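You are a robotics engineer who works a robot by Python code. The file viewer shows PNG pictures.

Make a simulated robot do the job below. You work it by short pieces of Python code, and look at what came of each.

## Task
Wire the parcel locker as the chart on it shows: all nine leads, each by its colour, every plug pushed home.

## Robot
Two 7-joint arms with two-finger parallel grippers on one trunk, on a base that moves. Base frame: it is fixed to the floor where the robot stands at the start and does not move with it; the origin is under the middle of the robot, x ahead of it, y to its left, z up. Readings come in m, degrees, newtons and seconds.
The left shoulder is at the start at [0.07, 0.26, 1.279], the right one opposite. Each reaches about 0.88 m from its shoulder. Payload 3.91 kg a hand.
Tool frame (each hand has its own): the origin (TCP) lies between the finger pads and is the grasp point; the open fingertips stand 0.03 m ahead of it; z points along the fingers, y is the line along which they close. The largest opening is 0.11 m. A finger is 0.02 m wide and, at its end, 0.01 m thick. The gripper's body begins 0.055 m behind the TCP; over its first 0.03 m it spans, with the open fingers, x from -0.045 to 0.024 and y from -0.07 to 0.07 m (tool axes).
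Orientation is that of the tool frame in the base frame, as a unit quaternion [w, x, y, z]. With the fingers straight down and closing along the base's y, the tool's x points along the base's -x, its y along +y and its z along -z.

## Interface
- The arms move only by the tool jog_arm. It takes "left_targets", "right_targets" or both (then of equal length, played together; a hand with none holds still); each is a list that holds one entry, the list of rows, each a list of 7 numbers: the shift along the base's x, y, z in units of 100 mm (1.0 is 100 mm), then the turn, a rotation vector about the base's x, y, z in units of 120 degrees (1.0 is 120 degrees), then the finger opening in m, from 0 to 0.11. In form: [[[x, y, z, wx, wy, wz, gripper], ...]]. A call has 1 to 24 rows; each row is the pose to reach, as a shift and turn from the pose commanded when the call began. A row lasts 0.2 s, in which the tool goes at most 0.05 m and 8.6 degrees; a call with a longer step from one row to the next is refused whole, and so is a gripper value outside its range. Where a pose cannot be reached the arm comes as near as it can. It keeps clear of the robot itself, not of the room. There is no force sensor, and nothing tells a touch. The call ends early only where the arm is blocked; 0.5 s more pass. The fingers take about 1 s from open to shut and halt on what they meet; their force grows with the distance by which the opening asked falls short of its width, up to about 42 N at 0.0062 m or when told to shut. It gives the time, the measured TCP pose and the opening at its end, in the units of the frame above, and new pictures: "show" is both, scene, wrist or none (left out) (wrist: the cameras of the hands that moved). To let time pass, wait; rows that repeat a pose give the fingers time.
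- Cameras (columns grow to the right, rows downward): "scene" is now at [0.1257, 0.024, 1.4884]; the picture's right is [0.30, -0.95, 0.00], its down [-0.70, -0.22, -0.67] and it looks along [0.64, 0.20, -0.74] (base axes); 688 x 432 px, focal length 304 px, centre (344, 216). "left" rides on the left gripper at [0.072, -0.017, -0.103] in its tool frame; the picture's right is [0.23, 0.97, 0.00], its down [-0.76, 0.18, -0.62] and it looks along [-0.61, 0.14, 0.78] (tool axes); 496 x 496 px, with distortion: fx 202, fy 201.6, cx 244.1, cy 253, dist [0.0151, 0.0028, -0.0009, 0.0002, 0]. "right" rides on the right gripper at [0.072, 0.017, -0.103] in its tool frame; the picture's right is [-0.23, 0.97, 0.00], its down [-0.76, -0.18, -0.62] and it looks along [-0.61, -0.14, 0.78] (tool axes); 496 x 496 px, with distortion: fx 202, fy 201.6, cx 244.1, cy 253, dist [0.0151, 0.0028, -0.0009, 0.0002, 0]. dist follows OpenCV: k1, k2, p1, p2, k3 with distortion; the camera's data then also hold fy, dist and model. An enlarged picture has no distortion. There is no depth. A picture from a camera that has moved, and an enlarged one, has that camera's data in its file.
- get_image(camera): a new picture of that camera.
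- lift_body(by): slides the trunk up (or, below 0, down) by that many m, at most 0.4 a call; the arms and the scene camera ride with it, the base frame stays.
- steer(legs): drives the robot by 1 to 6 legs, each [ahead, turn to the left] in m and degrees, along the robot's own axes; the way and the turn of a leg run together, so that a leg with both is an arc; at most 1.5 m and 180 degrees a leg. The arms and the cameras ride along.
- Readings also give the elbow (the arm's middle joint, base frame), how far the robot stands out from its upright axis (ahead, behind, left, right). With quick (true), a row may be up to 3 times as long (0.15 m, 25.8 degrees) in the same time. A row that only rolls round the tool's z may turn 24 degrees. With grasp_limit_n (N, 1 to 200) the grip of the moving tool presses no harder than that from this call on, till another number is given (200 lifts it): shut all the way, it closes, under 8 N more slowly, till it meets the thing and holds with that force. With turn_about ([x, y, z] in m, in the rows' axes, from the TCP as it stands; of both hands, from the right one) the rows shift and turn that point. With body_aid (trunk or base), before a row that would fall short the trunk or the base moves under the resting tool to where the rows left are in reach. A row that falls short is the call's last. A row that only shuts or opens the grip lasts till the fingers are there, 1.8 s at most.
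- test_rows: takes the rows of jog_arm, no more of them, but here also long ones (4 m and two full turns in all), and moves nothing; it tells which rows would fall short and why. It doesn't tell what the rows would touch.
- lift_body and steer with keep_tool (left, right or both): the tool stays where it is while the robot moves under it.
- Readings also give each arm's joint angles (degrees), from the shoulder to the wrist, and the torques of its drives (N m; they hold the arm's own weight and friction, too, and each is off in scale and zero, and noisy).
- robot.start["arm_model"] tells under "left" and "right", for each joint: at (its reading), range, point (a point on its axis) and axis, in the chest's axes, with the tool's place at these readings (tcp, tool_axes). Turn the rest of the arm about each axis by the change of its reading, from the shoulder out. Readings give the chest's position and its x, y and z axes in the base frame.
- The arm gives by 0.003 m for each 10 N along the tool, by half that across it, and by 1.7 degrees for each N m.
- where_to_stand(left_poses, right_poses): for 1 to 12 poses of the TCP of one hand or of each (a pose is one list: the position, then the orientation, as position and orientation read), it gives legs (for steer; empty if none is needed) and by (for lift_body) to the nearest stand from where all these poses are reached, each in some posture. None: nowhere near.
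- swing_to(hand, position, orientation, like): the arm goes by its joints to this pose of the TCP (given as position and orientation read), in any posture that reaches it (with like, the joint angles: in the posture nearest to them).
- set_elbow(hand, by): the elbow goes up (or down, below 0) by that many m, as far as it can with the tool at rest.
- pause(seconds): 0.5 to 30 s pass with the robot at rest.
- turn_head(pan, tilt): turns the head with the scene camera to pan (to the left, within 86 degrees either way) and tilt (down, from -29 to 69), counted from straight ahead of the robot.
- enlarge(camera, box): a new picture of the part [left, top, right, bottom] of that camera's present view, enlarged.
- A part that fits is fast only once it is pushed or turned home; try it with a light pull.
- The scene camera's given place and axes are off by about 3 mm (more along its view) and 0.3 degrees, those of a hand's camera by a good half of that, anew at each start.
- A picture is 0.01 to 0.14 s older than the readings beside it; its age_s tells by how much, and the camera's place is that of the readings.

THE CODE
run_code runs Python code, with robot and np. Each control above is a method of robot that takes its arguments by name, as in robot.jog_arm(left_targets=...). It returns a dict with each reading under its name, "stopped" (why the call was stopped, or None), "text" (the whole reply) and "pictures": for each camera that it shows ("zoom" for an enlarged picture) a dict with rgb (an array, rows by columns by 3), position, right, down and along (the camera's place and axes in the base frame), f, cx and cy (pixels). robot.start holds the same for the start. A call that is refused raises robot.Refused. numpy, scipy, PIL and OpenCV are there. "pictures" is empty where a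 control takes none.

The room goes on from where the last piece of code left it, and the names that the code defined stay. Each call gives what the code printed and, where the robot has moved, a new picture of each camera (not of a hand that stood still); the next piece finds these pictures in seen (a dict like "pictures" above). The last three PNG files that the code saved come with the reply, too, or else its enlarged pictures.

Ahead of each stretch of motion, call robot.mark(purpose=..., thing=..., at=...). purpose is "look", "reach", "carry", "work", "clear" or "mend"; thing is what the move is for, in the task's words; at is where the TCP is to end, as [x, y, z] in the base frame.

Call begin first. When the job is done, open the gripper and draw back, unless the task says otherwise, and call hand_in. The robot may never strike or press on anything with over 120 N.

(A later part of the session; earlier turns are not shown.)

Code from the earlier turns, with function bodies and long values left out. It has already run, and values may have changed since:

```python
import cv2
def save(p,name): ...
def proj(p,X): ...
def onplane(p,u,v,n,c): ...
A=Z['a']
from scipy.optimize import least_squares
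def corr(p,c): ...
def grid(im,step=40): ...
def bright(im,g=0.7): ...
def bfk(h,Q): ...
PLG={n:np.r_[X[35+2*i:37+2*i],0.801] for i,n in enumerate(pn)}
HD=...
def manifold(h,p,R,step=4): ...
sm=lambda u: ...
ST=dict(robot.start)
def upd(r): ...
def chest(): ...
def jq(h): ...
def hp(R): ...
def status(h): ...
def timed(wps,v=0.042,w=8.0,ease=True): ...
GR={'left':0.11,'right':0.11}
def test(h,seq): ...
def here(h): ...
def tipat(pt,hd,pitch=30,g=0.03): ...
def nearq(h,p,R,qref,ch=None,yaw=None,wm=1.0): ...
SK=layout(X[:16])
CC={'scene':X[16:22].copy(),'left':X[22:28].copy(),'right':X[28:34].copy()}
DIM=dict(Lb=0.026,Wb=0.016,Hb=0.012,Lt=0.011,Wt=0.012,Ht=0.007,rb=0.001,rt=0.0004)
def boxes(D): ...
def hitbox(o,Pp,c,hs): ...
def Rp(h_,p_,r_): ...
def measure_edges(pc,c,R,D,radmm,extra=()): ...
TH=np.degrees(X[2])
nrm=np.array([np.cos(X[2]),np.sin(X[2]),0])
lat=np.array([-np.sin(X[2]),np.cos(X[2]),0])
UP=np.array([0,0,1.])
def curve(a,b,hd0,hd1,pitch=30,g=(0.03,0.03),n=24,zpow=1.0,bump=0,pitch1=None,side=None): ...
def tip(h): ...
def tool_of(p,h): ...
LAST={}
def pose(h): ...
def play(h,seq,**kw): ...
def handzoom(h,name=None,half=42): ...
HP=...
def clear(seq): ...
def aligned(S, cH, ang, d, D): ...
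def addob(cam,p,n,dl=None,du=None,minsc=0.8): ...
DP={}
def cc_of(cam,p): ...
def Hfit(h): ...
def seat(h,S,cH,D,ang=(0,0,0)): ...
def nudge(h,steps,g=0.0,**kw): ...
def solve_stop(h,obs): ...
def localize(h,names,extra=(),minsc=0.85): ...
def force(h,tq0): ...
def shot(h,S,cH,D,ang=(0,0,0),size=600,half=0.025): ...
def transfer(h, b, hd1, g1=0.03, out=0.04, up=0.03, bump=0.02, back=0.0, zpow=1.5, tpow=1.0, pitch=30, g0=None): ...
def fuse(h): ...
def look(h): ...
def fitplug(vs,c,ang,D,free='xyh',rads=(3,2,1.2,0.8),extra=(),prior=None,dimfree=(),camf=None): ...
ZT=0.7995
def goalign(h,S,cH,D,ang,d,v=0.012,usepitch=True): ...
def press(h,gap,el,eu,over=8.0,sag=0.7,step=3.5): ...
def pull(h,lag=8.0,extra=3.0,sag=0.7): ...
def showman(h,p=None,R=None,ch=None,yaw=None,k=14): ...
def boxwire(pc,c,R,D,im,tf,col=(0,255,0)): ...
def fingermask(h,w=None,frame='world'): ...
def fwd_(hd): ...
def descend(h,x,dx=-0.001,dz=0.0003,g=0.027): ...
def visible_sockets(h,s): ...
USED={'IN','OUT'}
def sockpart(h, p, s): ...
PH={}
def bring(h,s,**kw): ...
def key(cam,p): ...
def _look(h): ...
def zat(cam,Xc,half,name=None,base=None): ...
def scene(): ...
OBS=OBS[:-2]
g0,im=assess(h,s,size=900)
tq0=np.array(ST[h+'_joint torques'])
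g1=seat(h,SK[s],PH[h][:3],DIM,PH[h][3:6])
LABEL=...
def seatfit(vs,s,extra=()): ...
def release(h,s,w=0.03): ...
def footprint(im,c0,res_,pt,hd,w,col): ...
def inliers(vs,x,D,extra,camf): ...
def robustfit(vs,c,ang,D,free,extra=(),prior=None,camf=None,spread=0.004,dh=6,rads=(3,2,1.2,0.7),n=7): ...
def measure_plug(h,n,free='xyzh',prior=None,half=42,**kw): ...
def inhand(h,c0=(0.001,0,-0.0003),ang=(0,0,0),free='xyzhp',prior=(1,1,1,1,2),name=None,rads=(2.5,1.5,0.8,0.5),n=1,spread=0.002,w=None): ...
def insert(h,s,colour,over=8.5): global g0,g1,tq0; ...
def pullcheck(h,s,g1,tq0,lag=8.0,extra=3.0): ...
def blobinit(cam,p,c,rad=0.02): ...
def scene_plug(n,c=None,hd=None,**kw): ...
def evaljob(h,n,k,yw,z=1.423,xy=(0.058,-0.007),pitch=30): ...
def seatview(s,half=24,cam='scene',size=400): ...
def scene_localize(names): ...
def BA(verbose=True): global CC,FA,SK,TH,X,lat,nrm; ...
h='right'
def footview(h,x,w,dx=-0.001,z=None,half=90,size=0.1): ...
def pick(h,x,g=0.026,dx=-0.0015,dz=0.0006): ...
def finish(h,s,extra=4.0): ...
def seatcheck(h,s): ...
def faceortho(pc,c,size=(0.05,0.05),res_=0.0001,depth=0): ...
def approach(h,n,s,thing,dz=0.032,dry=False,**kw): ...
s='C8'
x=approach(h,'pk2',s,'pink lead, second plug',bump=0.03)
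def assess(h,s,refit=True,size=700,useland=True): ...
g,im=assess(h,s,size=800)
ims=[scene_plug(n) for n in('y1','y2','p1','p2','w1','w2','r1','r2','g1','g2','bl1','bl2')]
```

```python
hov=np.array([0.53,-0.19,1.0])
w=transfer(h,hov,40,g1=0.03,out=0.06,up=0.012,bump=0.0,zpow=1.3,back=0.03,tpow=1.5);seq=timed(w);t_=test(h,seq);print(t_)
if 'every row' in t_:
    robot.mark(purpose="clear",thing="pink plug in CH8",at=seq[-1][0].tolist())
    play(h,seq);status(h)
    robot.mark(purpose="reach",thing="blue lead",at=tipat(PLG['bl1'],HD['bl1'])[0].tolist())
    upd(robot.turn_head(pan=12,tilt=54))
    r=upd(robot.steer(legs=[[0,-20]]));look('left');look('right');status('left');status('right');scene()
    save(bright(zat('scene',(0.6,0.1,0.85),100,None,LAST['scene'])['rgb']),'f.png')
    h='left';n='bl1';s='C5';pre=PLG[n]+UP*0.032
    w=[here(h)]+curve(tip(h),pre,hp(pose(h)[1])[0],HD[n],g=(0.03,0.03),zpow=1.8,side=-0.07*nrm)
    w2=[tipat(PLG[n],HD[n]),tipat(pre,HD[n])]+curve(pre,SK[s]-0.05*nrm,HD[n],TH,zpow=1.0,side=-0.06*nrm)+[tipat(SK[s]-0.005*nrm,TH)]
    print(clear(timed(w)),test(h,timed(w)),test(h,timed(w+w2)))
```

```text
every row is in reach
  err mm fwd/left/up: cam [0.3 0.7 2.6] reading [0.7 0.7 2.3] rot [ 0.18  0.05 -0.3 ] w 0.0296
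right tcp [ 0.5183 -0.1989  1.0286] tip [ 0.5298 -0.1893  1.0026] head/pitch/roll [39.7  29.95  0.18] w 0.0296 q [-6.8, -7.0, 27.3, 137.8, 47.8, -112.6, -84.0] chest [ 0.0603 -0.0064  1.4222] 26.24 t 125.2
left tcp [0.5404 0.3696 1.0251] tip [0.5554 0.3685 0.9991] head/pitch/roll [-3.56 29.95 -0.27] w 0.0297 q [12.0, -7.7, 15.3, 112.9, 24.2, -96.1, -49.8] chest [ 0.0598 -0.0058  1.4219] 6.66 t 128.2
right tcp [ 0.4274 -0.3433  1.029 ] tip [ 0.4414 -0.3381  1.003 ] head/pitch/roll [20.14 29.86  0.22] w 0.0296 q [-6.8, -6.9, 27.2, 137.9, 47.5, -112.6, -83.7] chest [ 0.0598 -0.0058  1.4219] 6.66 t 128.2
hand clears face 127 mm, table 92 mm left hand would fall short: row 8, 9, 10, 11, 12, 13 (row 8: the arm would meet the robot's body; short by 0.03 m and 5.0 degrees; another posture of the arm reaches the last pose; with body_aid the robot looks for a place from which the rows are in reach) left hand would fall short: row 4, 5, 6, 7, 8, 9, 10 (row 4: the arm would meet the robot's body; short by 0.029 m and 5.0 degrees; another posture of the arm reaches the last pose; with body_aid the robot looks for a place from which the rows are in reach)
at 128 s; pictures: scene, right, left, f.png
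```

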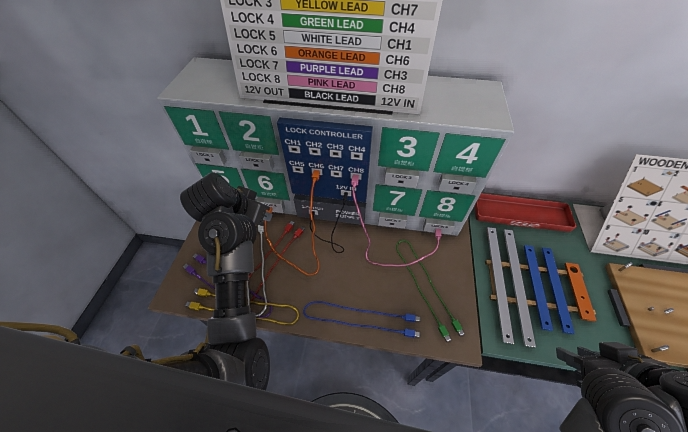

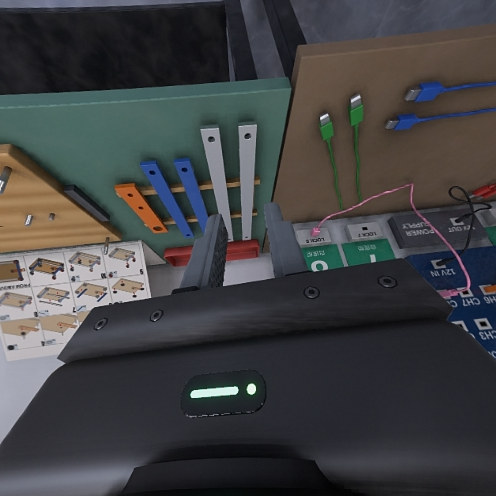

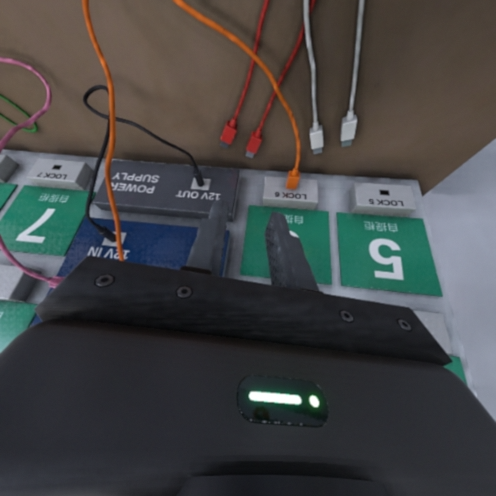

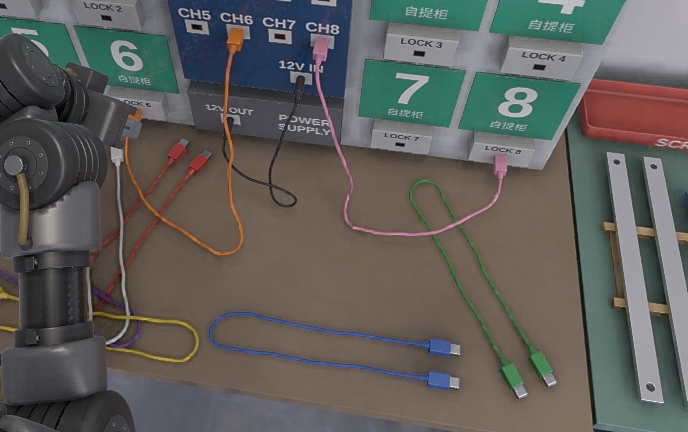

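```python
def simswing(h,q,k=9):
    ch,yaw=chest();Rb=Rp(yaw,0,0);Q=jq(h)+np.linspace(0,1,k)[:,None]*(q-jq(h));t,Rt,P_,A_=bfk(h,Q);t=t@Rb.T+ch;Rt=Rb@Rt
    for i in range(k): print('  tip',(t[i]+0.03*Rt[i][:,2]).round(3),hp(Rt[i]).round(0),clear([(t[i],Rt[i],0)]),'elbow',(Rb@P_[i,3]+ch).round(2))
v,tr=evaljob('left','bl1','C5',6.66);print(v,np.degrees(tr[[0,2,10,-1]]).round(0))
pre=PLG[n]+UP*0.045;p_,R_,_=tipat(pre,HD[n]);q=nearq(h,p_,R_,tr[2]);print(np.degrees(q).round(0));simswing(h,q)
```

```text
21.85805521438186 [[  50.    2. -104.   66.  -32.  -13.   52.]
 [  53.    5. -101.   75.  -37.  -18.   56.]
 [  60.   23. -106.   92.  -28.  -32.   88.]
 [  84.   34. -104.   92.  -56.  -31.  144.]]
[ 51.   6. -96.  76. -40. -20.  54.]
  tip [0.555 0.37  0.999] [-4. 30. -0.] hand clears face 116 mm, table 253 mm elbow [0.21 0.23 1.06]
  tip [0.642 0.305 1.047] [-9. 38.  7.] hand clears face 51 mm, table 275 mm elbow [0.24 0.24 1.07]
  tip [0.703 0.213 1.094] [-16.  48.  14.] hand clears face 17 mm, table 293 mm elbow [0.27 0.24 1.08]
  tip [0.728 0.104 1.126] [-24.  57.  18.] hand clears face 15 mm, table 300 mm elbow [0.3  0.25 1.1 ]
  tip [ 0.716 -0.005  1.127] [-36.  62.  21.] hand clears face 39 mm, table 289 mm elbow [0.32 0.26 1.11]
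  tip [ 0.673 -0.092  1.092] [-50.  61.  21.] hand clears face 81 mm, table 255 mm elbow [0.34 0.27 1.13]
  tip [ 0.61  -0.138  1.024] [-64.  55.  18.] hand clears face 124 mm, table 204 mm elbow [0.36 0.28 1.14]
  tip [ 0.543 -0.127  0.936] [-76.  44.  11.] hand clears face 165 mm, table 148 mm elbow [0.37 0.29 1.16]
  tip [ 0.484 -0.058  0.851] [-81.  30.   0.] hand clears face 195 mm, table 105 mm elbow [0.39 0.3  1.18]
at 128 s; pictures: none, as the robot has not moved
```

```python
def swingclear(h,q,k=15):
    ch,yaw=chest();Rb=Rp(yaw,0,0);Q=jq(h)+np.linspace(0,1,k)[:,None]*(q-jq(h));t,Rt,P_,A_=bfk(h,Q);t=t@Rb.T+ch;Rt=Rb@Rt
    W=np.concatenate([t[:,None]+HP@Rt.transpose(0,2,1),(t+0.04*Rt[:,:,2])[:,None]],1);d=(t[-1]-t[0]);d/=np.linalg.norm(d)+1e-9;e=t-t[0];dev=np.linalg.norm(e-(e@d)[:,None]*d,axis=1).max()
    return round((SK['C1']@nrm-W@nrm).min(),3),round(W[...,2].min()-ZT,3),round(dev,3),round(np.linalg.norm(np.diff(t,axis=0),axis=1).sum(),2)
ch,yaw=chest()
for pt,hd in[((0.45,0.28,0.93),-25),((0.42,0.28,0.92),-40),((0.42,0.2,0.90),-50),((0.45,0.33,0.95),-20)]:
    p_,R_,_=tipat(pt,hd);Rb=Rp(yaw,0,0);Q=manifold(h,Rb.T@(p_-ch),Rb.T@R_,4);print(pt,hd)
    for j3 in(-25,-45,-65):
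        q=Q[np.argmin(np.abs(Q[:,2]-np.radians(j3))+10*(Q[:,6]<0)+10*(Q[:,1]>1.6))];print('   ',np.degrees(q).round(0),swingclear(h,q))
```

```text
(0.45, 0.28, 0.93) -25
    [  8.  43. -31. 120. -59. -50.  76.] (np.float64(0.056), np.float64(0.122), np.float64(0.079), np.float64(0.35))
    [ 16.  49. -45. 120. -49. -48.  79.] (np.float64(0.04), np.float64(0.122), np.float64(0.11), np.float64(0.41))
    [ 32.  55. -71. 120. -36. -46.  84.] (np.float64(0.018), np.float64(0.122), np.float64(0.176), np.float64(0.53))
(0.42, 0.28, 0.92) -40
    [  3.  44. -25. 119. -61. -40.  60.] (np.float64(0.058), np.float64(0.112), np.float64(0.061), np.float64(0.37))
    [ 14.  53. -46. 119. -46. -37.  64.] (np.float64(0.035), np.float64(0.112), np.float64(0.103), np.float64(0.45))
    [ 28.  58. -69. 120. -34. -36.  67.] (np.float64(0.015), np.float64(0.112), np.float64(0.158), np.float64(0.55))
(0.42, 0.2, 0.9) -50
    [  5.  32. -27. 115. -68. -45.  52.] (np.float64(0.062), np.float64(0.092), np.float64(0.098), np.float64(0.39))
    [ 12.  39. -42. 115. -56. -43.  56.] (np.float64(0.044), np.float64(0.092), np.float64(0.128), np.float64(0.45))
    [ 24.  46. -62. 116. -44. -40.  61.] (np.float64(0.025), np.float64(0.092), np.float64(0.179), np.float64(0.54))
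(0.45, 0.33, 0.95) -20
    [  3.  42. -15. 121. -70. -48.  80.] (np.float64(0.065), np.float64(0.142), np.float64(0.036), np.float64(0.31))
    [ 20.  58. -50. 122. -45. -44.  86.] (np.float64(0.028), np.float64(0.142), np.float64(0.097), np.float64(0.44))
    [ 30.  61. -65. 122. -38. -43.  88.] (np.float64(0.015), np.float64(0.142), np.float64(0.133), np.float64(0.51))
at 128 s; pictures: none, as the robot has not moved
```

```python
pre=PLG[n]+UP*0.032
def via(h,pts,g=0.03,pitch=30):
    from scipy.interpolate import PchipInterpolator,CubicSpline
    P_=np.array([np.r_[tip(h),hp(pose(h)[1])[0]]]+[np.r_[p,hd] for p,hd in pts]);d=np.r_[0,np.cumsum(np.maximum(np.linalg.norm(np.diff(P_[:,:3],axis=0),axis=1)/0.042,np.abs(np.diff(P_[:,3]))/8))]
    f_=PchipInterpolator(d,P_);p0=hp(pose(h)[1])[1];g0=GR[h];out=[here(h)]
    for u in np.linspace(0,1,41)[1:]: q=f_(u*d[-1]);out.append(tipat(q[:3],q[3],p0+(pitch-p0)*min(1,u*3),g0+(g-g0)*sm((u-0.25)/0.4)))
    return out
w2=[tipat(PLG[n],HD[n]),tipat(pre,HD[n])]+curve(pre,SK[s]-0.05*nrm,HD[n],TH,zpow=1.0,side=-0.06*nrm)+[tipat(SK[s]-0.005*nrm,TH)]
for pts in[[((0.52,0.35,0.93),-60),(pre,HD[n])],[((0.5,0.33,0.9),10),((0.48,0.2,0.88),-30),(pre,HD[n])],[((0.55,0.25,0.93),-10),((0.53,0.05,0.88),-45),(pre,HD[n])],[((0.50,0.25,0.88),-5),((0.5,0.0,0.86),-30),(pre,HD[n])],[((0.56,0.3,0.95),-70),(pre,HD[n])]]:
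    w=via(h,pts);print(pts[0],test(h,timed(w))[:130],'|',test(h,timed(w+w2))[:130])
showman(h,k=14)
```

```text
((0.52, 0.35, 0.93), -60) left hand would fall short: row 11, 12, 13, 14, 15, 16, 17, 18, 19 (row 11: the arm would meet the robot's body; short by 0.041 m  | left hand would fall short: row 6, 7, 8, 9, 10, 11, 12, 13, 14, 15 (row 6: the arm would meet the robot's body; short by 0.04 m an
((0.5, 0.33, 0.9), 10) left hand would fall short: row 5 (row 5: the arm would meet the robot's body; short by 0.016 m and 5.0 degrees; another posture o | left hand would fall short: row 2, 3, 4, 5, 6, 7, 8, 9, 10, 11, 12, 13 (row 2: the arm would meet the robot's body; short by 0.037
((0.55, 0.25, 0.93), -10) left hand would fall short: row 3, 4, 5, 6, 7, 8, 9, 10, 11, 12, 13, 14, 15 (row 3: the arm would meet the robot's body; short by  | left hand would fall short: row 2, 3, 4, 5, 6, 7, 8, 9, 10, 11 (row 2: the arm would meet the robot's body; short by 0.021 m and 1
((0.5, 0.25, 0.88), -5) left hand would fall short: row 3, 4, 5, 6, 7, 8, 9, 10, 11, 12, 13, 14, 15, 16, 17, 18, 19 (row 3: the arm would meet the robot's | left hand would fall short: row 2, 3, 4, 5, 6, 7, 8, 9, 10, 11, 12, 13 (row 2: the arm would meet the robot's body; short by 0.043
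((0.56, 0.3, 0.95), -70) left hand would fall short: row 10, 11, 12, 13, 14, 15, 16, 17, 18, 19 (row 10: the arm would meet the robot's body; short by 0.00 | left hand would fall short: row 5, 6, 7, 8, 9, 10, 11, 12, 13, 14, 15 (row 5: the arm would meet the robot's body; short by 0.011 
   [  16.   11.  -14.  109.   84. -103.  -76.] m [0.] elb [0.223 0.342 1.073]
   [  14.    5.   -5.  110.   68. -100.  -70.] m [15.] elb [0.215 0.307 1.063]
   [ 13.   1.   1. 111.  54. -98. -64.] m [17.] elb [0.21 0.28 1.06]
   [ 12.  -6.  13. 113.  29. -96. -52.] m [17.] elb [0.209 0.238 1.059]
   [ 13. -11.  21. 113.  11. -96. -43.] m [12.] elb [0.215 0.212 1.064]
   [ 16. -17.  33. 113. -14. -96. -31.] m [6.] elb [0.232 0.184 1.075]
   [ 19. -20.  43. 113. -32. -96. -22.] m [3.] elb [0.252 0.169 1.087]
   [ 25. -23.  55. 111. -54. -98. -12.] m [0.] elb [0.282 0.158 1.106]
   [ 30.  45. -33. 110. -75. -48. 107.] m [9.] elb [0.232 0.532 1.192]
   [ 44.  53. -59. 111. -61. -43. 113.] m [23.] elb [0.251 0.566 1.255]
   [ 64.  56. -89. 112. -48. -39. 119.] m [32.] elb [0.278 0.578 1.317]
   [  90.   50. -129.  113.  -29.  -35.  128.] m [18.] elb [0.329 0.562 1.4  ]
   [ 99. -10. 146. 112.  44. -38. 164.] m [1.] elb [0.477 0.256 1.457]
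   [ 91. -19. 129. 111.  58. -42. 170.] m [2.] elb [0.474 0.2   1.409]
at 128 s; pictures: scene
```

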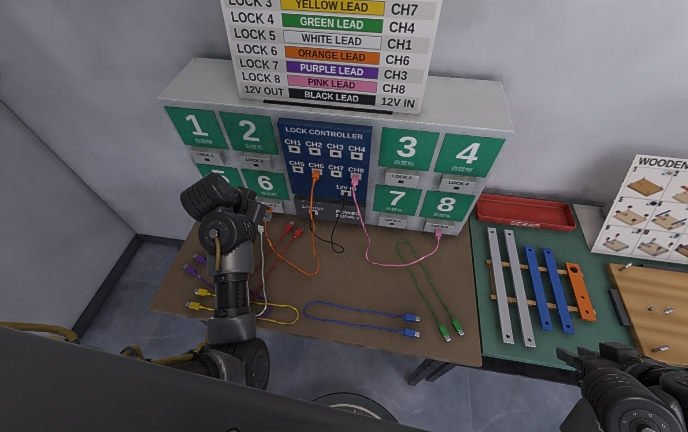

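```python
def approach2(h,n,s,thing,pts=(),dz=0.032,dry=False,g=0.03):
    pre=PLG[n]+UP*dz;w=via(h,list(pts)+[(pre,HD[n])],g=g);seq=timed(w)
    w2=[tipat(PLG[n],HD[n]),tipat(pre,HD[n])]+curve(pre,SK[s]-0.05*nrm,HD[n],TH,zpow=1.2,bump=0.01,side=-0.03*nrm)+[tipat(SK[s]-0.005*nrm,TH)]
    t1=test(h,timed(w+w2[:2]));t2=test(h,timed(w+w2));print(len(seq),clear(seq),'|',t1,'|',t2)
    if dry or 'every row' not in t1 or 'every row' not in t2: return None
    robot.mark(purpose="reach",thing=thing,at=tipat(PLG[n],HD[n])[0].tolist())
    play(h,seq);status(h);x,im=measure_plug(h,n);save(np.hstack([cv2.resize(im,(600,600)),footview(h,x,0.024)]),'o.png');return x
s='L5';x=approach2(h,'w1',s,'white lead, first plug',pts=[((0.58,0.485,0.90),22)])
```

```text
7 hand clears face 46 mm, table 92 mm | every row is in reach | every row is in reach
  err mm fwd/left/up: cam [-0.5  0.8  0.8] reading [0.3 1.3 1.6] rot [-0.01  0.23 -0.2 ] w 0.0297
left tcp [0.586  0.4852 0.8645] tip [0.5993 0.4919 0.8384] head/pitch/roll [26.81 29.77 -0.01] w 0.0297 q [23.6, -8.5, 37.7, 71.8, 20.6, -55.0, -38.6] chest [ 0.0579 -0.0067  1.4211] 6.67 t 130.1
   w1 at [0.6012 0.4914 0.8056] shift mm [ 1.  -0.1 -0.1] ang [26.7  0.   0. ] (np.float64(46.8), 0.21, 56, array([0.3 , 0.21, 0.27, 0.14]))
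at 130 s; pictures: scene, left, o.png
```

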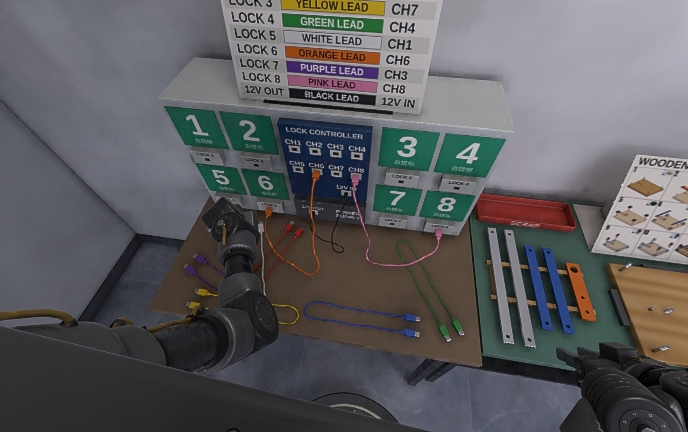

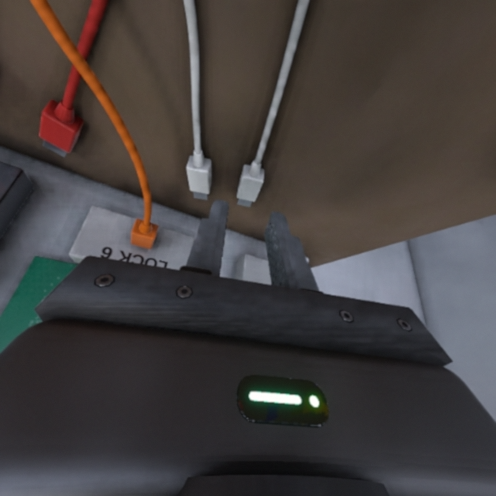

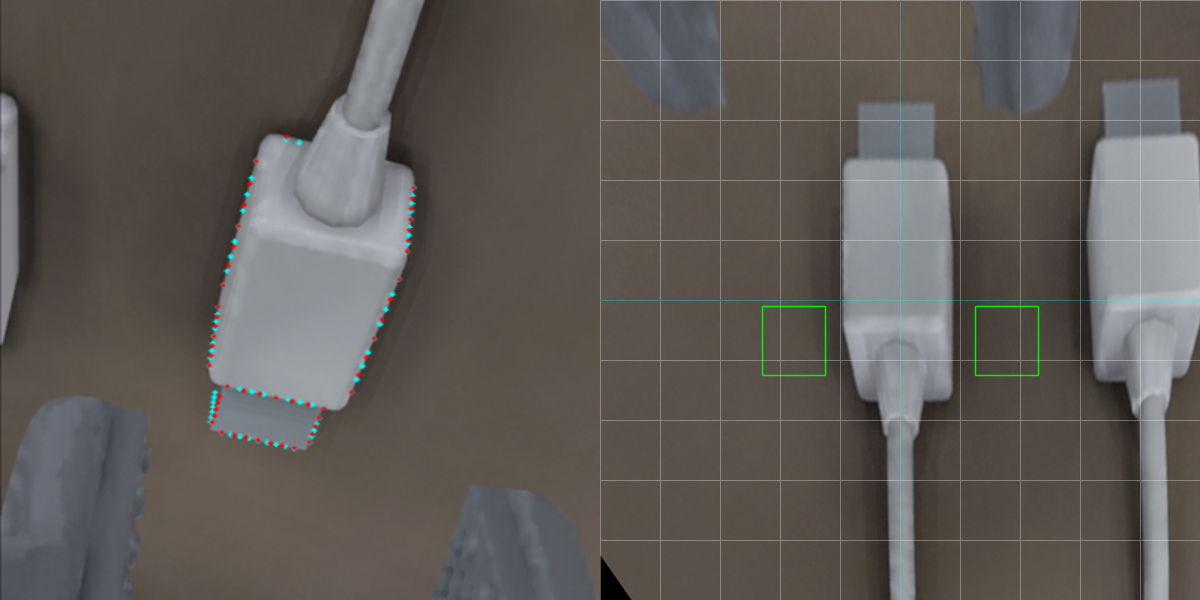

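```python
def fetch(h,x,s,colour,g=0.026,dx=-0.0015,dz=0.0005,**kw):
    if not pick(h,x,g=g,dx=dx,dz=dz): print('pick not ok');return False
    seq,ok=bring(h,s,**{**dict(dz=-0.0015),**kw})
    if not ok: return False
    robot.mark(purpose="carry",thing=f"{colour} lead to {LABEL[s]}",at=seq[-1][0].tolist())
    play(h,seq);status(h);g_,im=assess(h,s,size=800);save(im,'o.png');return True
fetch(h,x,s,'white',lift=0.025,bump=0.005,back=0.01)
```

```text
err mm fwd/left/up: cam [-0.1  0.1 -0.3] reading [-0.2 -0.   0.1] rot [-0.02 -0.25 -0.02] w 0.0267
  in hand mm [ 1.36 -0.    0.37] ang [-0.01  0.65  0.  ] (np.float64(45.0), 0.14, 53, array([0.36, 0.06, 0.22, 0.15, 0.26]))
  w 0.0147 t 132.0
  in hand mm [1.36 0.06 0.42] ang [-0.15  0.67  0.  ] (np.float64(12.7), 0.27, 19, array([0.08, 0.07, 0.24, 0.27]))
5 hand clears face 48 mm, table 76 mm
every row is in reach
  err mm fwd/left/up: cam [ 0.9  0.8 -0.3] reading [0.5 0.4 0.6] rot [0.12 0.37 0.22] w 0.0147
left tcp [0.5936 0.5649 0.876 ] tip [0.6082 0.5673 0.8499] head/pitch/roll [ 9.32 29.63  0.12] w 0.0147 q [29.5, 2.5, 49.1, 61.1, -1.7, -61.7, -45.5] chest [ 0.0591 -0.0046  1.4223] 6.67 t 133.4
  in hand mm [1.36 0.03 0.38] ang [-0.2   0.48  0.  ] (np.float64(7.9), 0.12, 13, array([0.09, 0.09, 0.23, 0.48]))
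  stop offset [0. 0. 0. 0. 0. 0.] res []
   socket L5 edges {'L': np.float64(-0.06), 'T': np.float64(0.61), 'B': np.float64(0.56)}
  stop offset [-0.28 -0.03 -0.41 -0.05  0.19  0.01] res [ 0.  -0.1  0.  -0.1]
  shoulder gap 30.3 | tip left -4.61 up -3.28 mm | yaw/pitch/roll [0.02 0.87 0.12] torques [17.47, 6.76, -1.83, 6.44, -0.45, 0.41, 0.15]
at 133 s; pictures: scene, left, g.png, o.png
```

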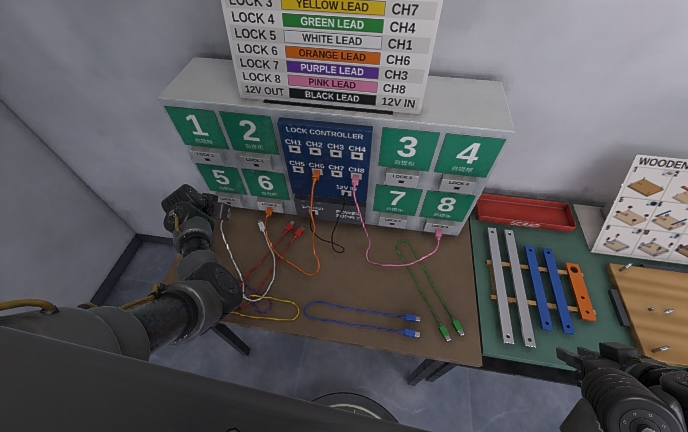

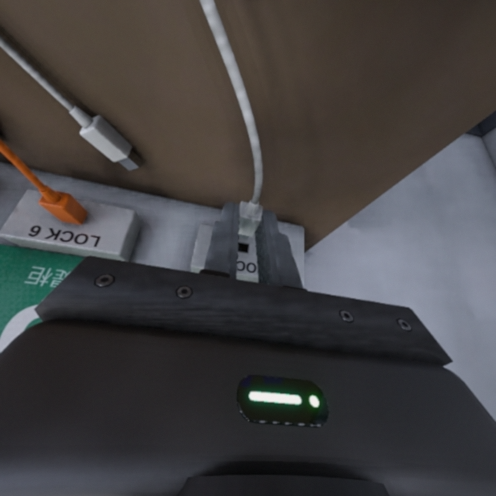

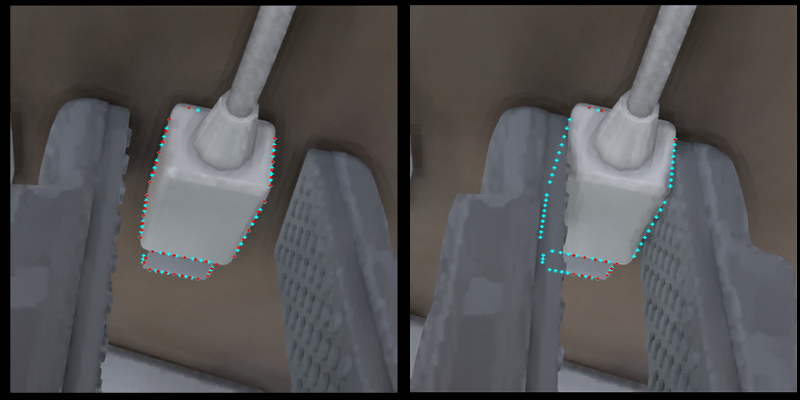

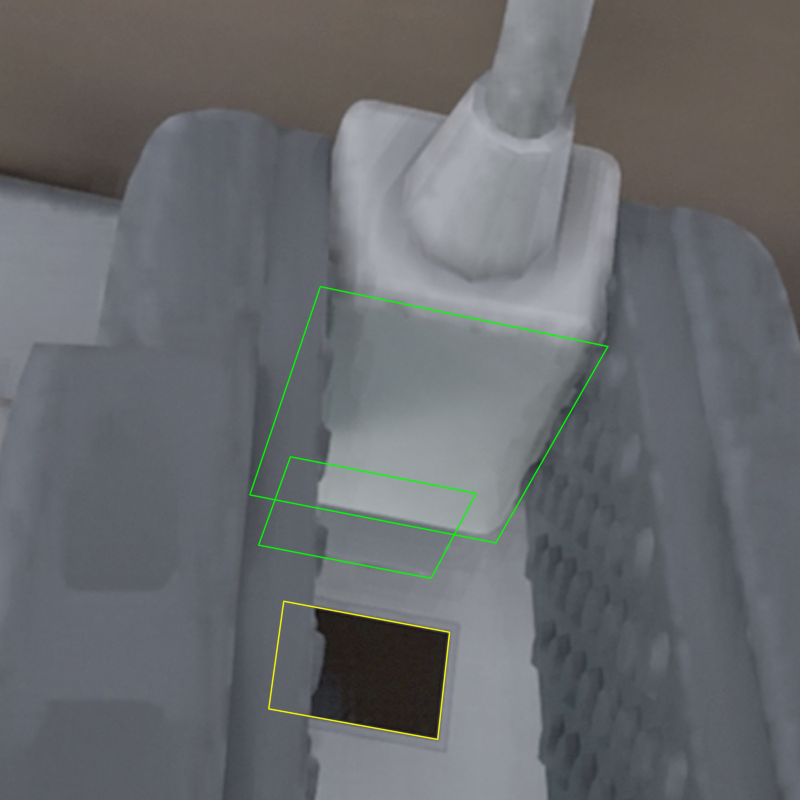

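```python
LBL={}
def labelref(n):
    if n in LBL: return LBL[n]
    best=None
    for cam,p,nn,u,v in OBS:
        if nn!=n: continue
        pc=cc_of(cam,p);S_=onplane(pc,u,v,nrm,SK[n]@nrm);c=S_+UP*(0.017 if n[0]=='L' else 0.021)
        cs=np.array([c+lat*a*0.02+UP*b*0.007 for a in(1,-1) for b in(1,-1)]);q=proj(pc,cs);H_,W_=p['rgb'].shape[:2]
        if (q<1).any() or (q[:,0]>W_-1).any() or (q[:,1]>H_-1).any(): continue
        if cam!='scene':
            t,R=tool_of(p,cam);ot=R.T@(pc['position']-t);Pt=(cs-t)@R
            if hitbox(ot,Pt,np.array([-0.0105,0,-0.1]),np.array([0.0345,0.075,0.046]))[0].any() or hitbox(ot,Pt,np.array([0,0,-0.0145]),np.array([0.012,0.035,0.048]))[0].any(): continue
        a=abs(np.linalg.det(np.stack([q[0]-q[1],q[0]-q[2]])))
        if best is None or a>best[0]: best=(a,faceortho(pc,c,(0.04,0.014),0.0001).astype(np.float32).mean(2))
    LBL[n]=None if best is None else best[1];return LBL[n]
def labelobs(h,n):
    T=labelref(n)
    if T is None: return None
    c=SK[n]+UP*(0.017 if n[0]=='L' else 0.021);p=zat(h,c,48,None,LAST[h]);pc=corr(p,CC[h]);im=faceortho(pc,c,(0.05,0.024),0.0001).astype(np.float32).mean(2)
    m=cv2.matchTemplate(cv2.GaussianBlur(im,(0,0),2),cv2.GaussianBlur(T,(0,0),2),cv2.TM_CCOEFF_NORMED);_,sc,_,(x,y)=cv2.minMaxLoc(m)
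    d=np.array([-(x-50),-(y-50)])*0.0001;print('   label',n,'score %.2f'%sc,d*1000)
    return (p,c,proj(pc,c+lat*d[0]+UP*d[1])) if sc>0.8 else None
def visible_labels(h,s):
    pc=cc_of(h,LAST[h]);fm=fingermask(h);t,R=pose(h);out=[]
    for n in SK:
        if n in('IN','OUT',s) or n not in USED: continue
        c=SK[n]+UP*(0.017 if n[0]=='L' else 0.021);v=c-pc['position']
        if v@pc['along']<0.04: continue
        cs=np.array([c+lat*a*0.02+UP*b*0.006 for a in(1,0,-1) for b in(1,-1)]);q=proj(pc,cs)
        if (q<3).any() or (q>493).any() or fm(cs,pc['position']).any(): continue
        if hitbox(R.T@(pc['position']-t),(cs-t)@R,np.array([-0.0105,0,-0.1]),np.array([0.0345,0.075,0.046]))[0].any(): continue
        out.append((np.linalg.norm(v),n))
    return [n for d,n in sorted(out)][:2]
STOPOBS={}
def localize(h,names,extra=(),minsc=0.85):
    obs=list(extra);pc0=corr(LAST[h],CC[h])
    for n in names:
        if (SK[n]-pc0['position'])@pc0['along']<0.03: continue
        u,v=proj(pc0,SK[n])
        if not(8<u<488 and 8<v<488): continue
        p=zat(h,SK[n],42,None,LAST[h]);uv=addob(h,p,n,minsc=minsc)
        if uv is not None: obs.append((p,SK[n],uv))
    if len(obs)<2:
        for n in visible_labels(h,TARGET[0]):
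            o_=labelobs(h,n)
            if o_: obs.append(o_)
    STOPOBS[h]=obs
    if obs: solve_stop(h,obs)
    else: print('   NO LANDMARK')
TARGET=['L5']
def assess(h,s,refit=True,size=700,useland=True):
    TARGET[0]=s
    if refit: PH[h]=inhand(h,PH[h][:3],PH[h][3:6],free='yzhp',prior=(0.3,0.6,0.3,1.5),rads=(0.45,0.4,0.35))[0]
    localize(h,visible_sockets(h,s))
    p=handzoom(h,half=42);uv=sockpart(h,p,s)
    if uv is not None: solve_stop(h,STOPOBS[h]+[(p,SK[s],uv)]*2)
    g=seat(h,SK[s],PH[h][:3],DIM,PH[h][3:6]);im=shot(h,SK[s],PH[h][:3],DIM,PH[h][3:6],size=size)
    return g,im
look(h);g,im=assess(h,s);save(np.vstack([np.repeat(labelref('L6').astype(np.uint8)[...,None],3,2)]),'f.png')
if len(STOPOBS[h]) and insert(h,s,'white') and finish(h,s): save(seatcheck(h,s),'r.png')
```

```text
in hand mm [1.36 0.04 0.38] ang [-0.21  0.49  0.  ] (np.float64(7.9), 0.08, 13, array([0.09, 0.08, 0.23, 0.44]))
   label L6 score 0.99 [1.  0.6]
  stop offset [-0.46 -0.63 -0.33  0.02  0.19 -0.2 ] res [-0.1 -0.2]
   socket L5 edges {'L': np.float64(-0.54), 'T': np.float64(0.0), 'B': np.float64(-0.06)}
  stop offset [-1.13 -0.3  -0.08  0.25  0.13 -0.26] res [-0.1 -0.4  0.1  0.1  0.1  0.1]
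  shoulder gap 31.2 | tip left -4.75 up -2.92 mm | yaw/pitch/roll [-0.01  0.86  0.14] torques [17.47, 6.76, -1.83, 6.44, -0.45, 0.41, 0.15]
  err mm fwd/left/up: cam [ 0.8 -0.7  0.8] reading [ 0.8 -0.3  1.3] rot [-0.18 -0.1  -0.05] w 0.0147
  in hand mm [1.36 0.05 0.39] ang [-0.06  0.58  0.  ] (np.float64(12.9), 0.17, 18, array([0.09, 0.09, 0.24, 0.32]))
   label L6 score 0.99 [-0.7 -0.5]
  stop offset [ 0.38  0.38  0.27 -0.03 -0.15  0.14] res [0.  0.1]
  shoulder gap 15.1 | tip left -0.89 up 0.90 mm | yaw/pitch/roll [ 0.05  0.13 -0.18] torques [18.26, 7.57, -2.13, 6.08, -0.45, 0.31, 0.14]
  moved fwd/left/up [16.6  0.6 -0.3] asked (23.61, np.float64(0.89), -1.5) w 0.0147 
  in hand mm [1.36 0.02 0.4 ] ang [-0.05  0.45  0.  ] (np.float64(7.0), 0.04, 11, array([0.12, 0.08, 0.29, 0.48]))
   NO LANDMARK
  shoulder gap -0.7 | tip left -0.34 up 0.29 mm | yaw/pitch/roll [ 0.1   0.85 -0.47] torques [27.74, 7.07, -3.8, 8.17, -1.91, 2.79, 0.33]
force [18.5  2.4 -2.3]
  moved fwd/left/up [-0.3  0.4 -0.6] asked (np.float64(-11.799902662000102), 0, 0.6) w 0.0147 
   NO LANDMARK
  shoulder gap -0.8 | tip left 0.02 up 0.38 mm | yaw/pitch/roll [-0.05 -0.18 -0.28] torques [15.48, 9.21, -0.6, 6.13, 0.27, -0.41, 0.12]
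force [-7.2  0.6  2.1]
holds True
  w 0.0295 t 138.5
   NO LANDMARK
   NO LANDMARK
  seat of L5 if on axis: gap 1.06 left -1.00 (0.21, 39, array([0.1 , 0.04, 0.01]))
at 138 s; pictures: scene, left, f.png, o.png, r.png
```

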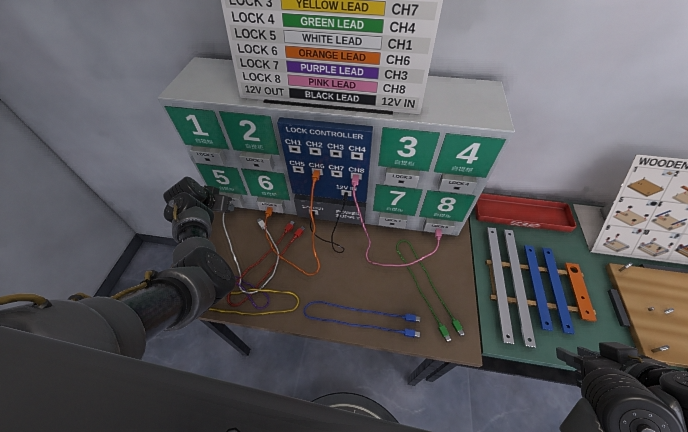

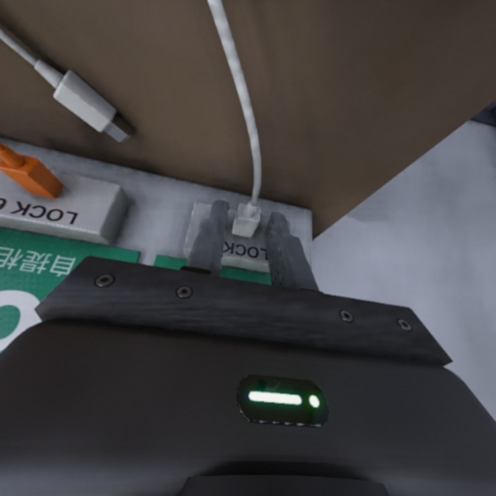

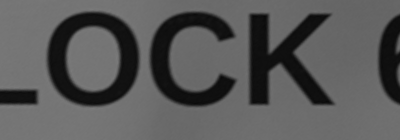

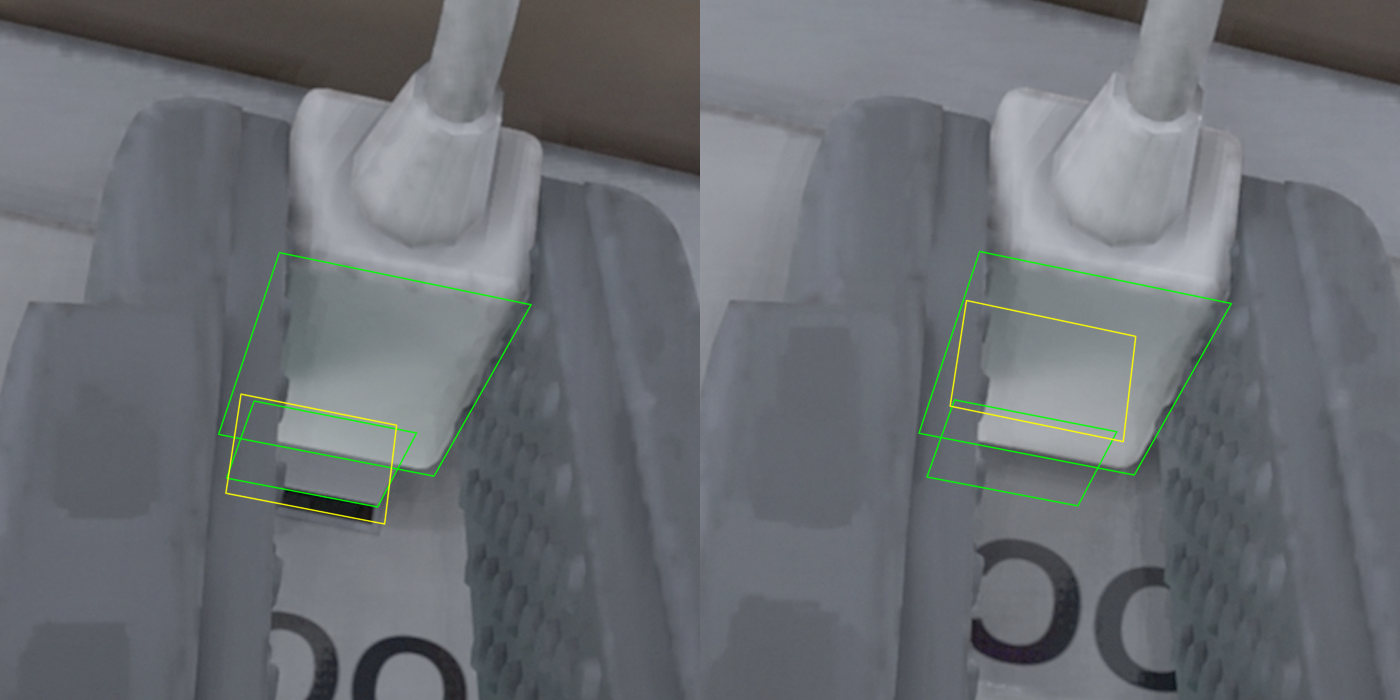

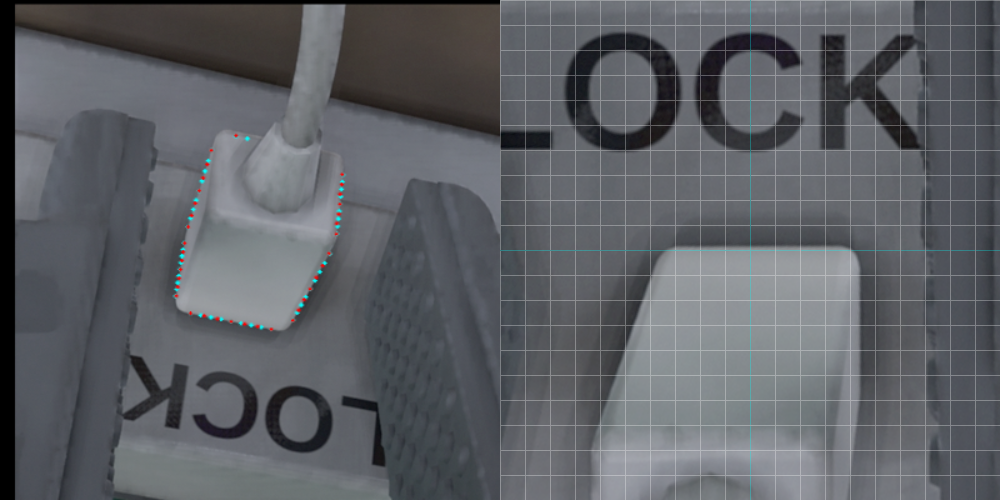

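```python
def solve_stop(h,obs):
    k=key(h,LAST[h])
    def rs(d):
        DP[k]=d*1e-3;out=[]
        for o_ in obs:
            p,Pt,uv=o_[:3];wt=o_[3] if len(o_)>3 else (1,1)
            pc=cc_of(h,p);e=onplane(pc,uv[0],uv[1],nrm,Pt@nrm)-Pt;out+=[e@lat*wt[0]/0.00018,e[2]*wt[1]/0.00018]
        return np.r_[out,(d-d0)/[.7,.7,.6,1,1,1]]
    d0=np.zeros(6)
    if h!='scene':
        dd=(np.array(ST[h+'_position'])-tool_of(LAST[h],h)[0])/2
        if np.linalg.norm(dd)<0.002: d0[:3]=dd*1000
    f=least_squares(rs,np.zeros(6),loss='soft_l1');DP[k]=f.x*1e-3;print('  stop offset',f.x.round(2),'res',f.fun[:-6].round(1))
def sockpart(h,p,s):
    pc=cc_of(h,p);S=SK[s];o,RH=Hfit(h);fm=fingermask(h);Pp=[];Nn=[]
    for u in np.linspace(-0.86,0.86,19):
        for sg in(1,-1): Pp+=[S+lat*u*0.00645+UP*sg*0.00445,S+lat*sg*0.00645+UP*u*0.00445];Nn+=[UP*sg,lat*sg]
    Pp=np.array(Pp);Nn=np.array(Nn);ok=np.ones(len(Pp),bool);RP=RH@Rp(*PH[h][3:6]);c=o+RH@PH[h][:3]
    for d in(-0.0009,0.0009):
        Pq=Pp+Nn*d;ok&=~fm(Pq,pc['position'])
        for cc_,hs,rr in boxes(DIM): ok&=~hitbox(RP.T@(pc['position']-c),(Pq-c)@RP,cc_,hs+0.0002)[0]
    if ok.sum()<2: return None
    Pp,Nn=Pp[ok],Nn[ok];g=cv2.GaussianBlur(p['rgb'].astype(np.float32).mean(2),(0,0),0.7);ss=np.arange(-0.0018,0.00181,0.00005)
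    uv=proj(pc,(Pp[:,None]+ss[None,:,None]*Nn[:,None]).reshape(-1,3)).reshape(len(Pp),-1,2).astype(np.float32)-0.5
    pr=cv2.remap(g,uv[...,0],uv[...,1],cv2.INTER_LINEAR);gr=pr[:,6:]-pr[:,:-6];ss=ss[3:-3];off=[];good=[]
    for a,b in zip(gr,pr):
        j=np.argmax(a);lo,hi=max(j-6,0),j+7;w=np.clip(a[lo:hi]-0.5*a[j],0,None)+1e-9;off.append((w*ss[lo:hi]).sum()/w.sum());good.append(b[max(j-4,0)]<0.68*b[min(j+10,len(b)-1)] and 0<j<len(a)-1)
    off=np.array(off);good=np.array(good);res_={}
    for nm,nv in(('L',lat),('R',-lat),('T',UP),('B',-UP)):
        k=(Nn@nv>0.9)&good
        if k.sum()>=2: res_[nm]=np.median(off[k])*(1 if nm in'LT' else -1)
    dl=[res_[k] for k in'LR' if k in res_];du=[res_[k] for k in'TB' if k in res_]
    print('   socket',s,'edges',{k:round(float(v)*1000,2) for k,v in res_.items()})
    if not dl and not du: return None
    return (p,S,proj(pc,S+lat*np.mean(dl or [0])+UP*np.mean(du or [0])),(1.4*bool(dl),1.4*bool(du)))
def assess(h,s,refit=True,size=700,useland=True):
    TARGET[0]=s
    if refit: PH[h]=inhand(h,PH[h][:3],PH[h][3:6],free='yzhp',prior=(0.3,0.6,0.3,1.5),rads=(0.45,0.4,0.35))[0]
    localize(h,visible_sockets(h,s))
    p=handzoom(h,half=42);o_=sockpart(h,p,s)
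    if o_ is not None: solve_stop(h,STOPOBS[h]+[o_])
    g=seat(h,SK[s],PH[h][:3],DIM,PH[h][3:6]);im=shot(h,SK[s],PH[h][:3],DIM,PH[h][3:6],size=size)
    return g,im
def insert(h,s,colour,over=8.5):
    global tq0,g0,g1
    ang=np.array(PH[h][3:6]);ang[1]*=0.7;ang[0]*=0.7
    robot.mark(purpose="work",thing=f"{colour} plug into {LABEL[s]}",at=aligned(SK[s],PH[h][:3],ang,0,DIM)[0].tolist())
    goalign(h,SK[s]-UP*0.0002,PH[h][:3],DIM,ang,DIM['Lt']+0.006)
    g0,im=assess(h,s,size=700)
    if abs(g0[1])>0.002 or abs(g0[2])>0.0025 or g0[0]<DIM['Lt']+0.002: save(im,'o.png');print('not lined up');return False
    tq0=np.array(ST[h+'_joint torques']);press(h,*g0,over=over,sag=0.6)
    localize(h,visible_sockets(h,s));g1=seat(h,SK[s],PH[h][:3],DIM,PH[h][3:6]);print('force',force(h,tq0))
    save(np.hstack([im,shot(h,SK[s],PH[h][:3],DIM,PH[h][3:6],size=700)]),'o.png')
    return g1[0]<0.0006
def seatcheck(h,s):
    look(h);TARGET[0]=None;localize(h,visible_sockets(h,s));o_=labelobs(h,s) if s[0]=='L' else None
    if o_: solve_stop(h,STOPOBS[h]+[o_])
    p=zat(h,SK[s]-nrm*0.012,42,None,LAST[h]);D=dict(DIM);D['Lt']=-0.004;c=SK[s]-nrm*DIM['Lb']/2
    x,im,q=fitplug([(h,p)],c,[TH,0,0],D,'xyz',rads=(1.5,1.0,0.6),extra=[fingermask(h)],prior=[3,3,0.01]);e=x[:3]-c
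    print('  seat of',s,'if on axis: gap %.2f left %.2f'%(-e@nrm*1000,e@lat*1000),q)
    return np.hstack([cv2.resize(im,(500,500)),grid(bright(faceortho(cc_of(h,p),SK[s]+UP*0.005,(0.04,0.04),0.00008)),25)])
im=seatcheck(h,'L5')
scene();ims=[scene_plug('w2',None,38),scene_plug('r1'),scene_plug('r2')];save(np.hstack(ims),'o.png')
save(bright(zat('scene',(0.52,0.38,0.82),70,None,LAST['scene'])['rgb']),'f.png')
```

```text
NO LANDMARK
   label L5 score 0.88 [-1.1 -1.1]
  stop offset [ 0.1   1.11  0.95  0.09 -0.11  0.13] res [-0.2 -0.1]
  seat of L5 if on axis: gap 0.33 left -0.31 (0.2, 39, array([0.1 , 0.04, 0.01]))
   w2 [ 0.6335  0.4599  0.8057 54.1769] (np.float64(46.0), 0.38, 56, array([0.06, 0.06, 0.23]))
   r1 [ 0.6498  0.3721  0.8057 -8.4851] (np.float64(44.1), 0.64, 54, array([0.07, 0.09, 0.33]))
   r2 [  0.6415   0.3332   0.8057 -15.6352] (np.float64(42.5), 0.67, 54, array([0.09, 0.08, 0.34]))
at 138 s; pictures: o.png, f.png
```

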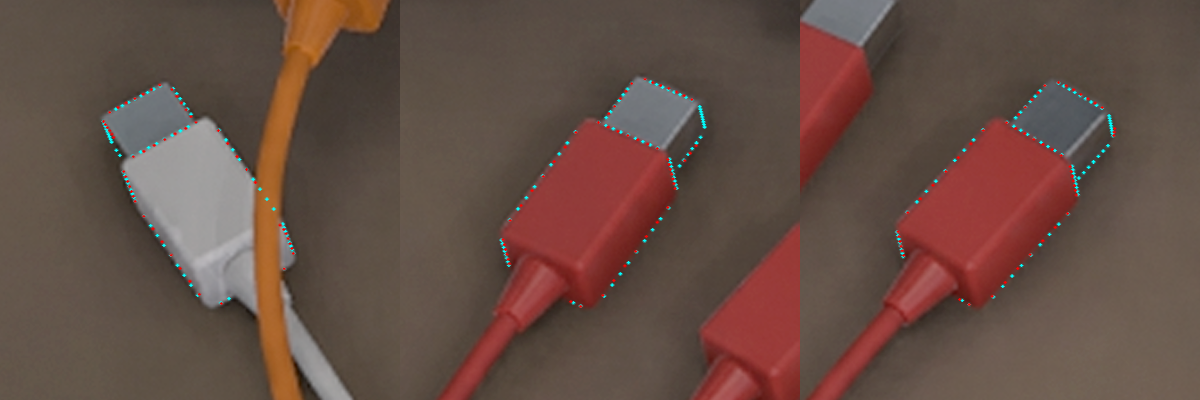

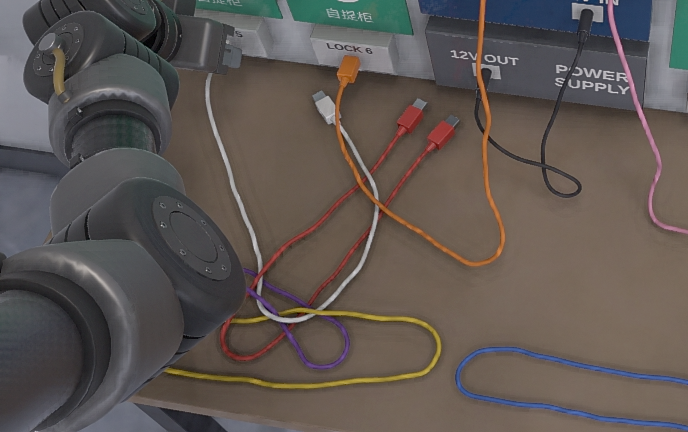

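```python
p1=zat('scene',(0.41,0.39,0.80),28,None,LAST['scene']);p2=zat('scene',(0.585,0.40,0.81),28,None,LAST['scene'])
save(np.vstack([cv2.resize(bright(p['rgb']),(1376,864),interpolation=cv2.INTER_CUBIC) for p in(p1,p2)]),'o.png')
save(np.hstack([cv2.resize(bright(A['rgb']),(1032,648),interpolation=cv2.INTER_CUBIC)]),'f.png')
```

```text
at 138 s; pictures: o.png, f.png
```

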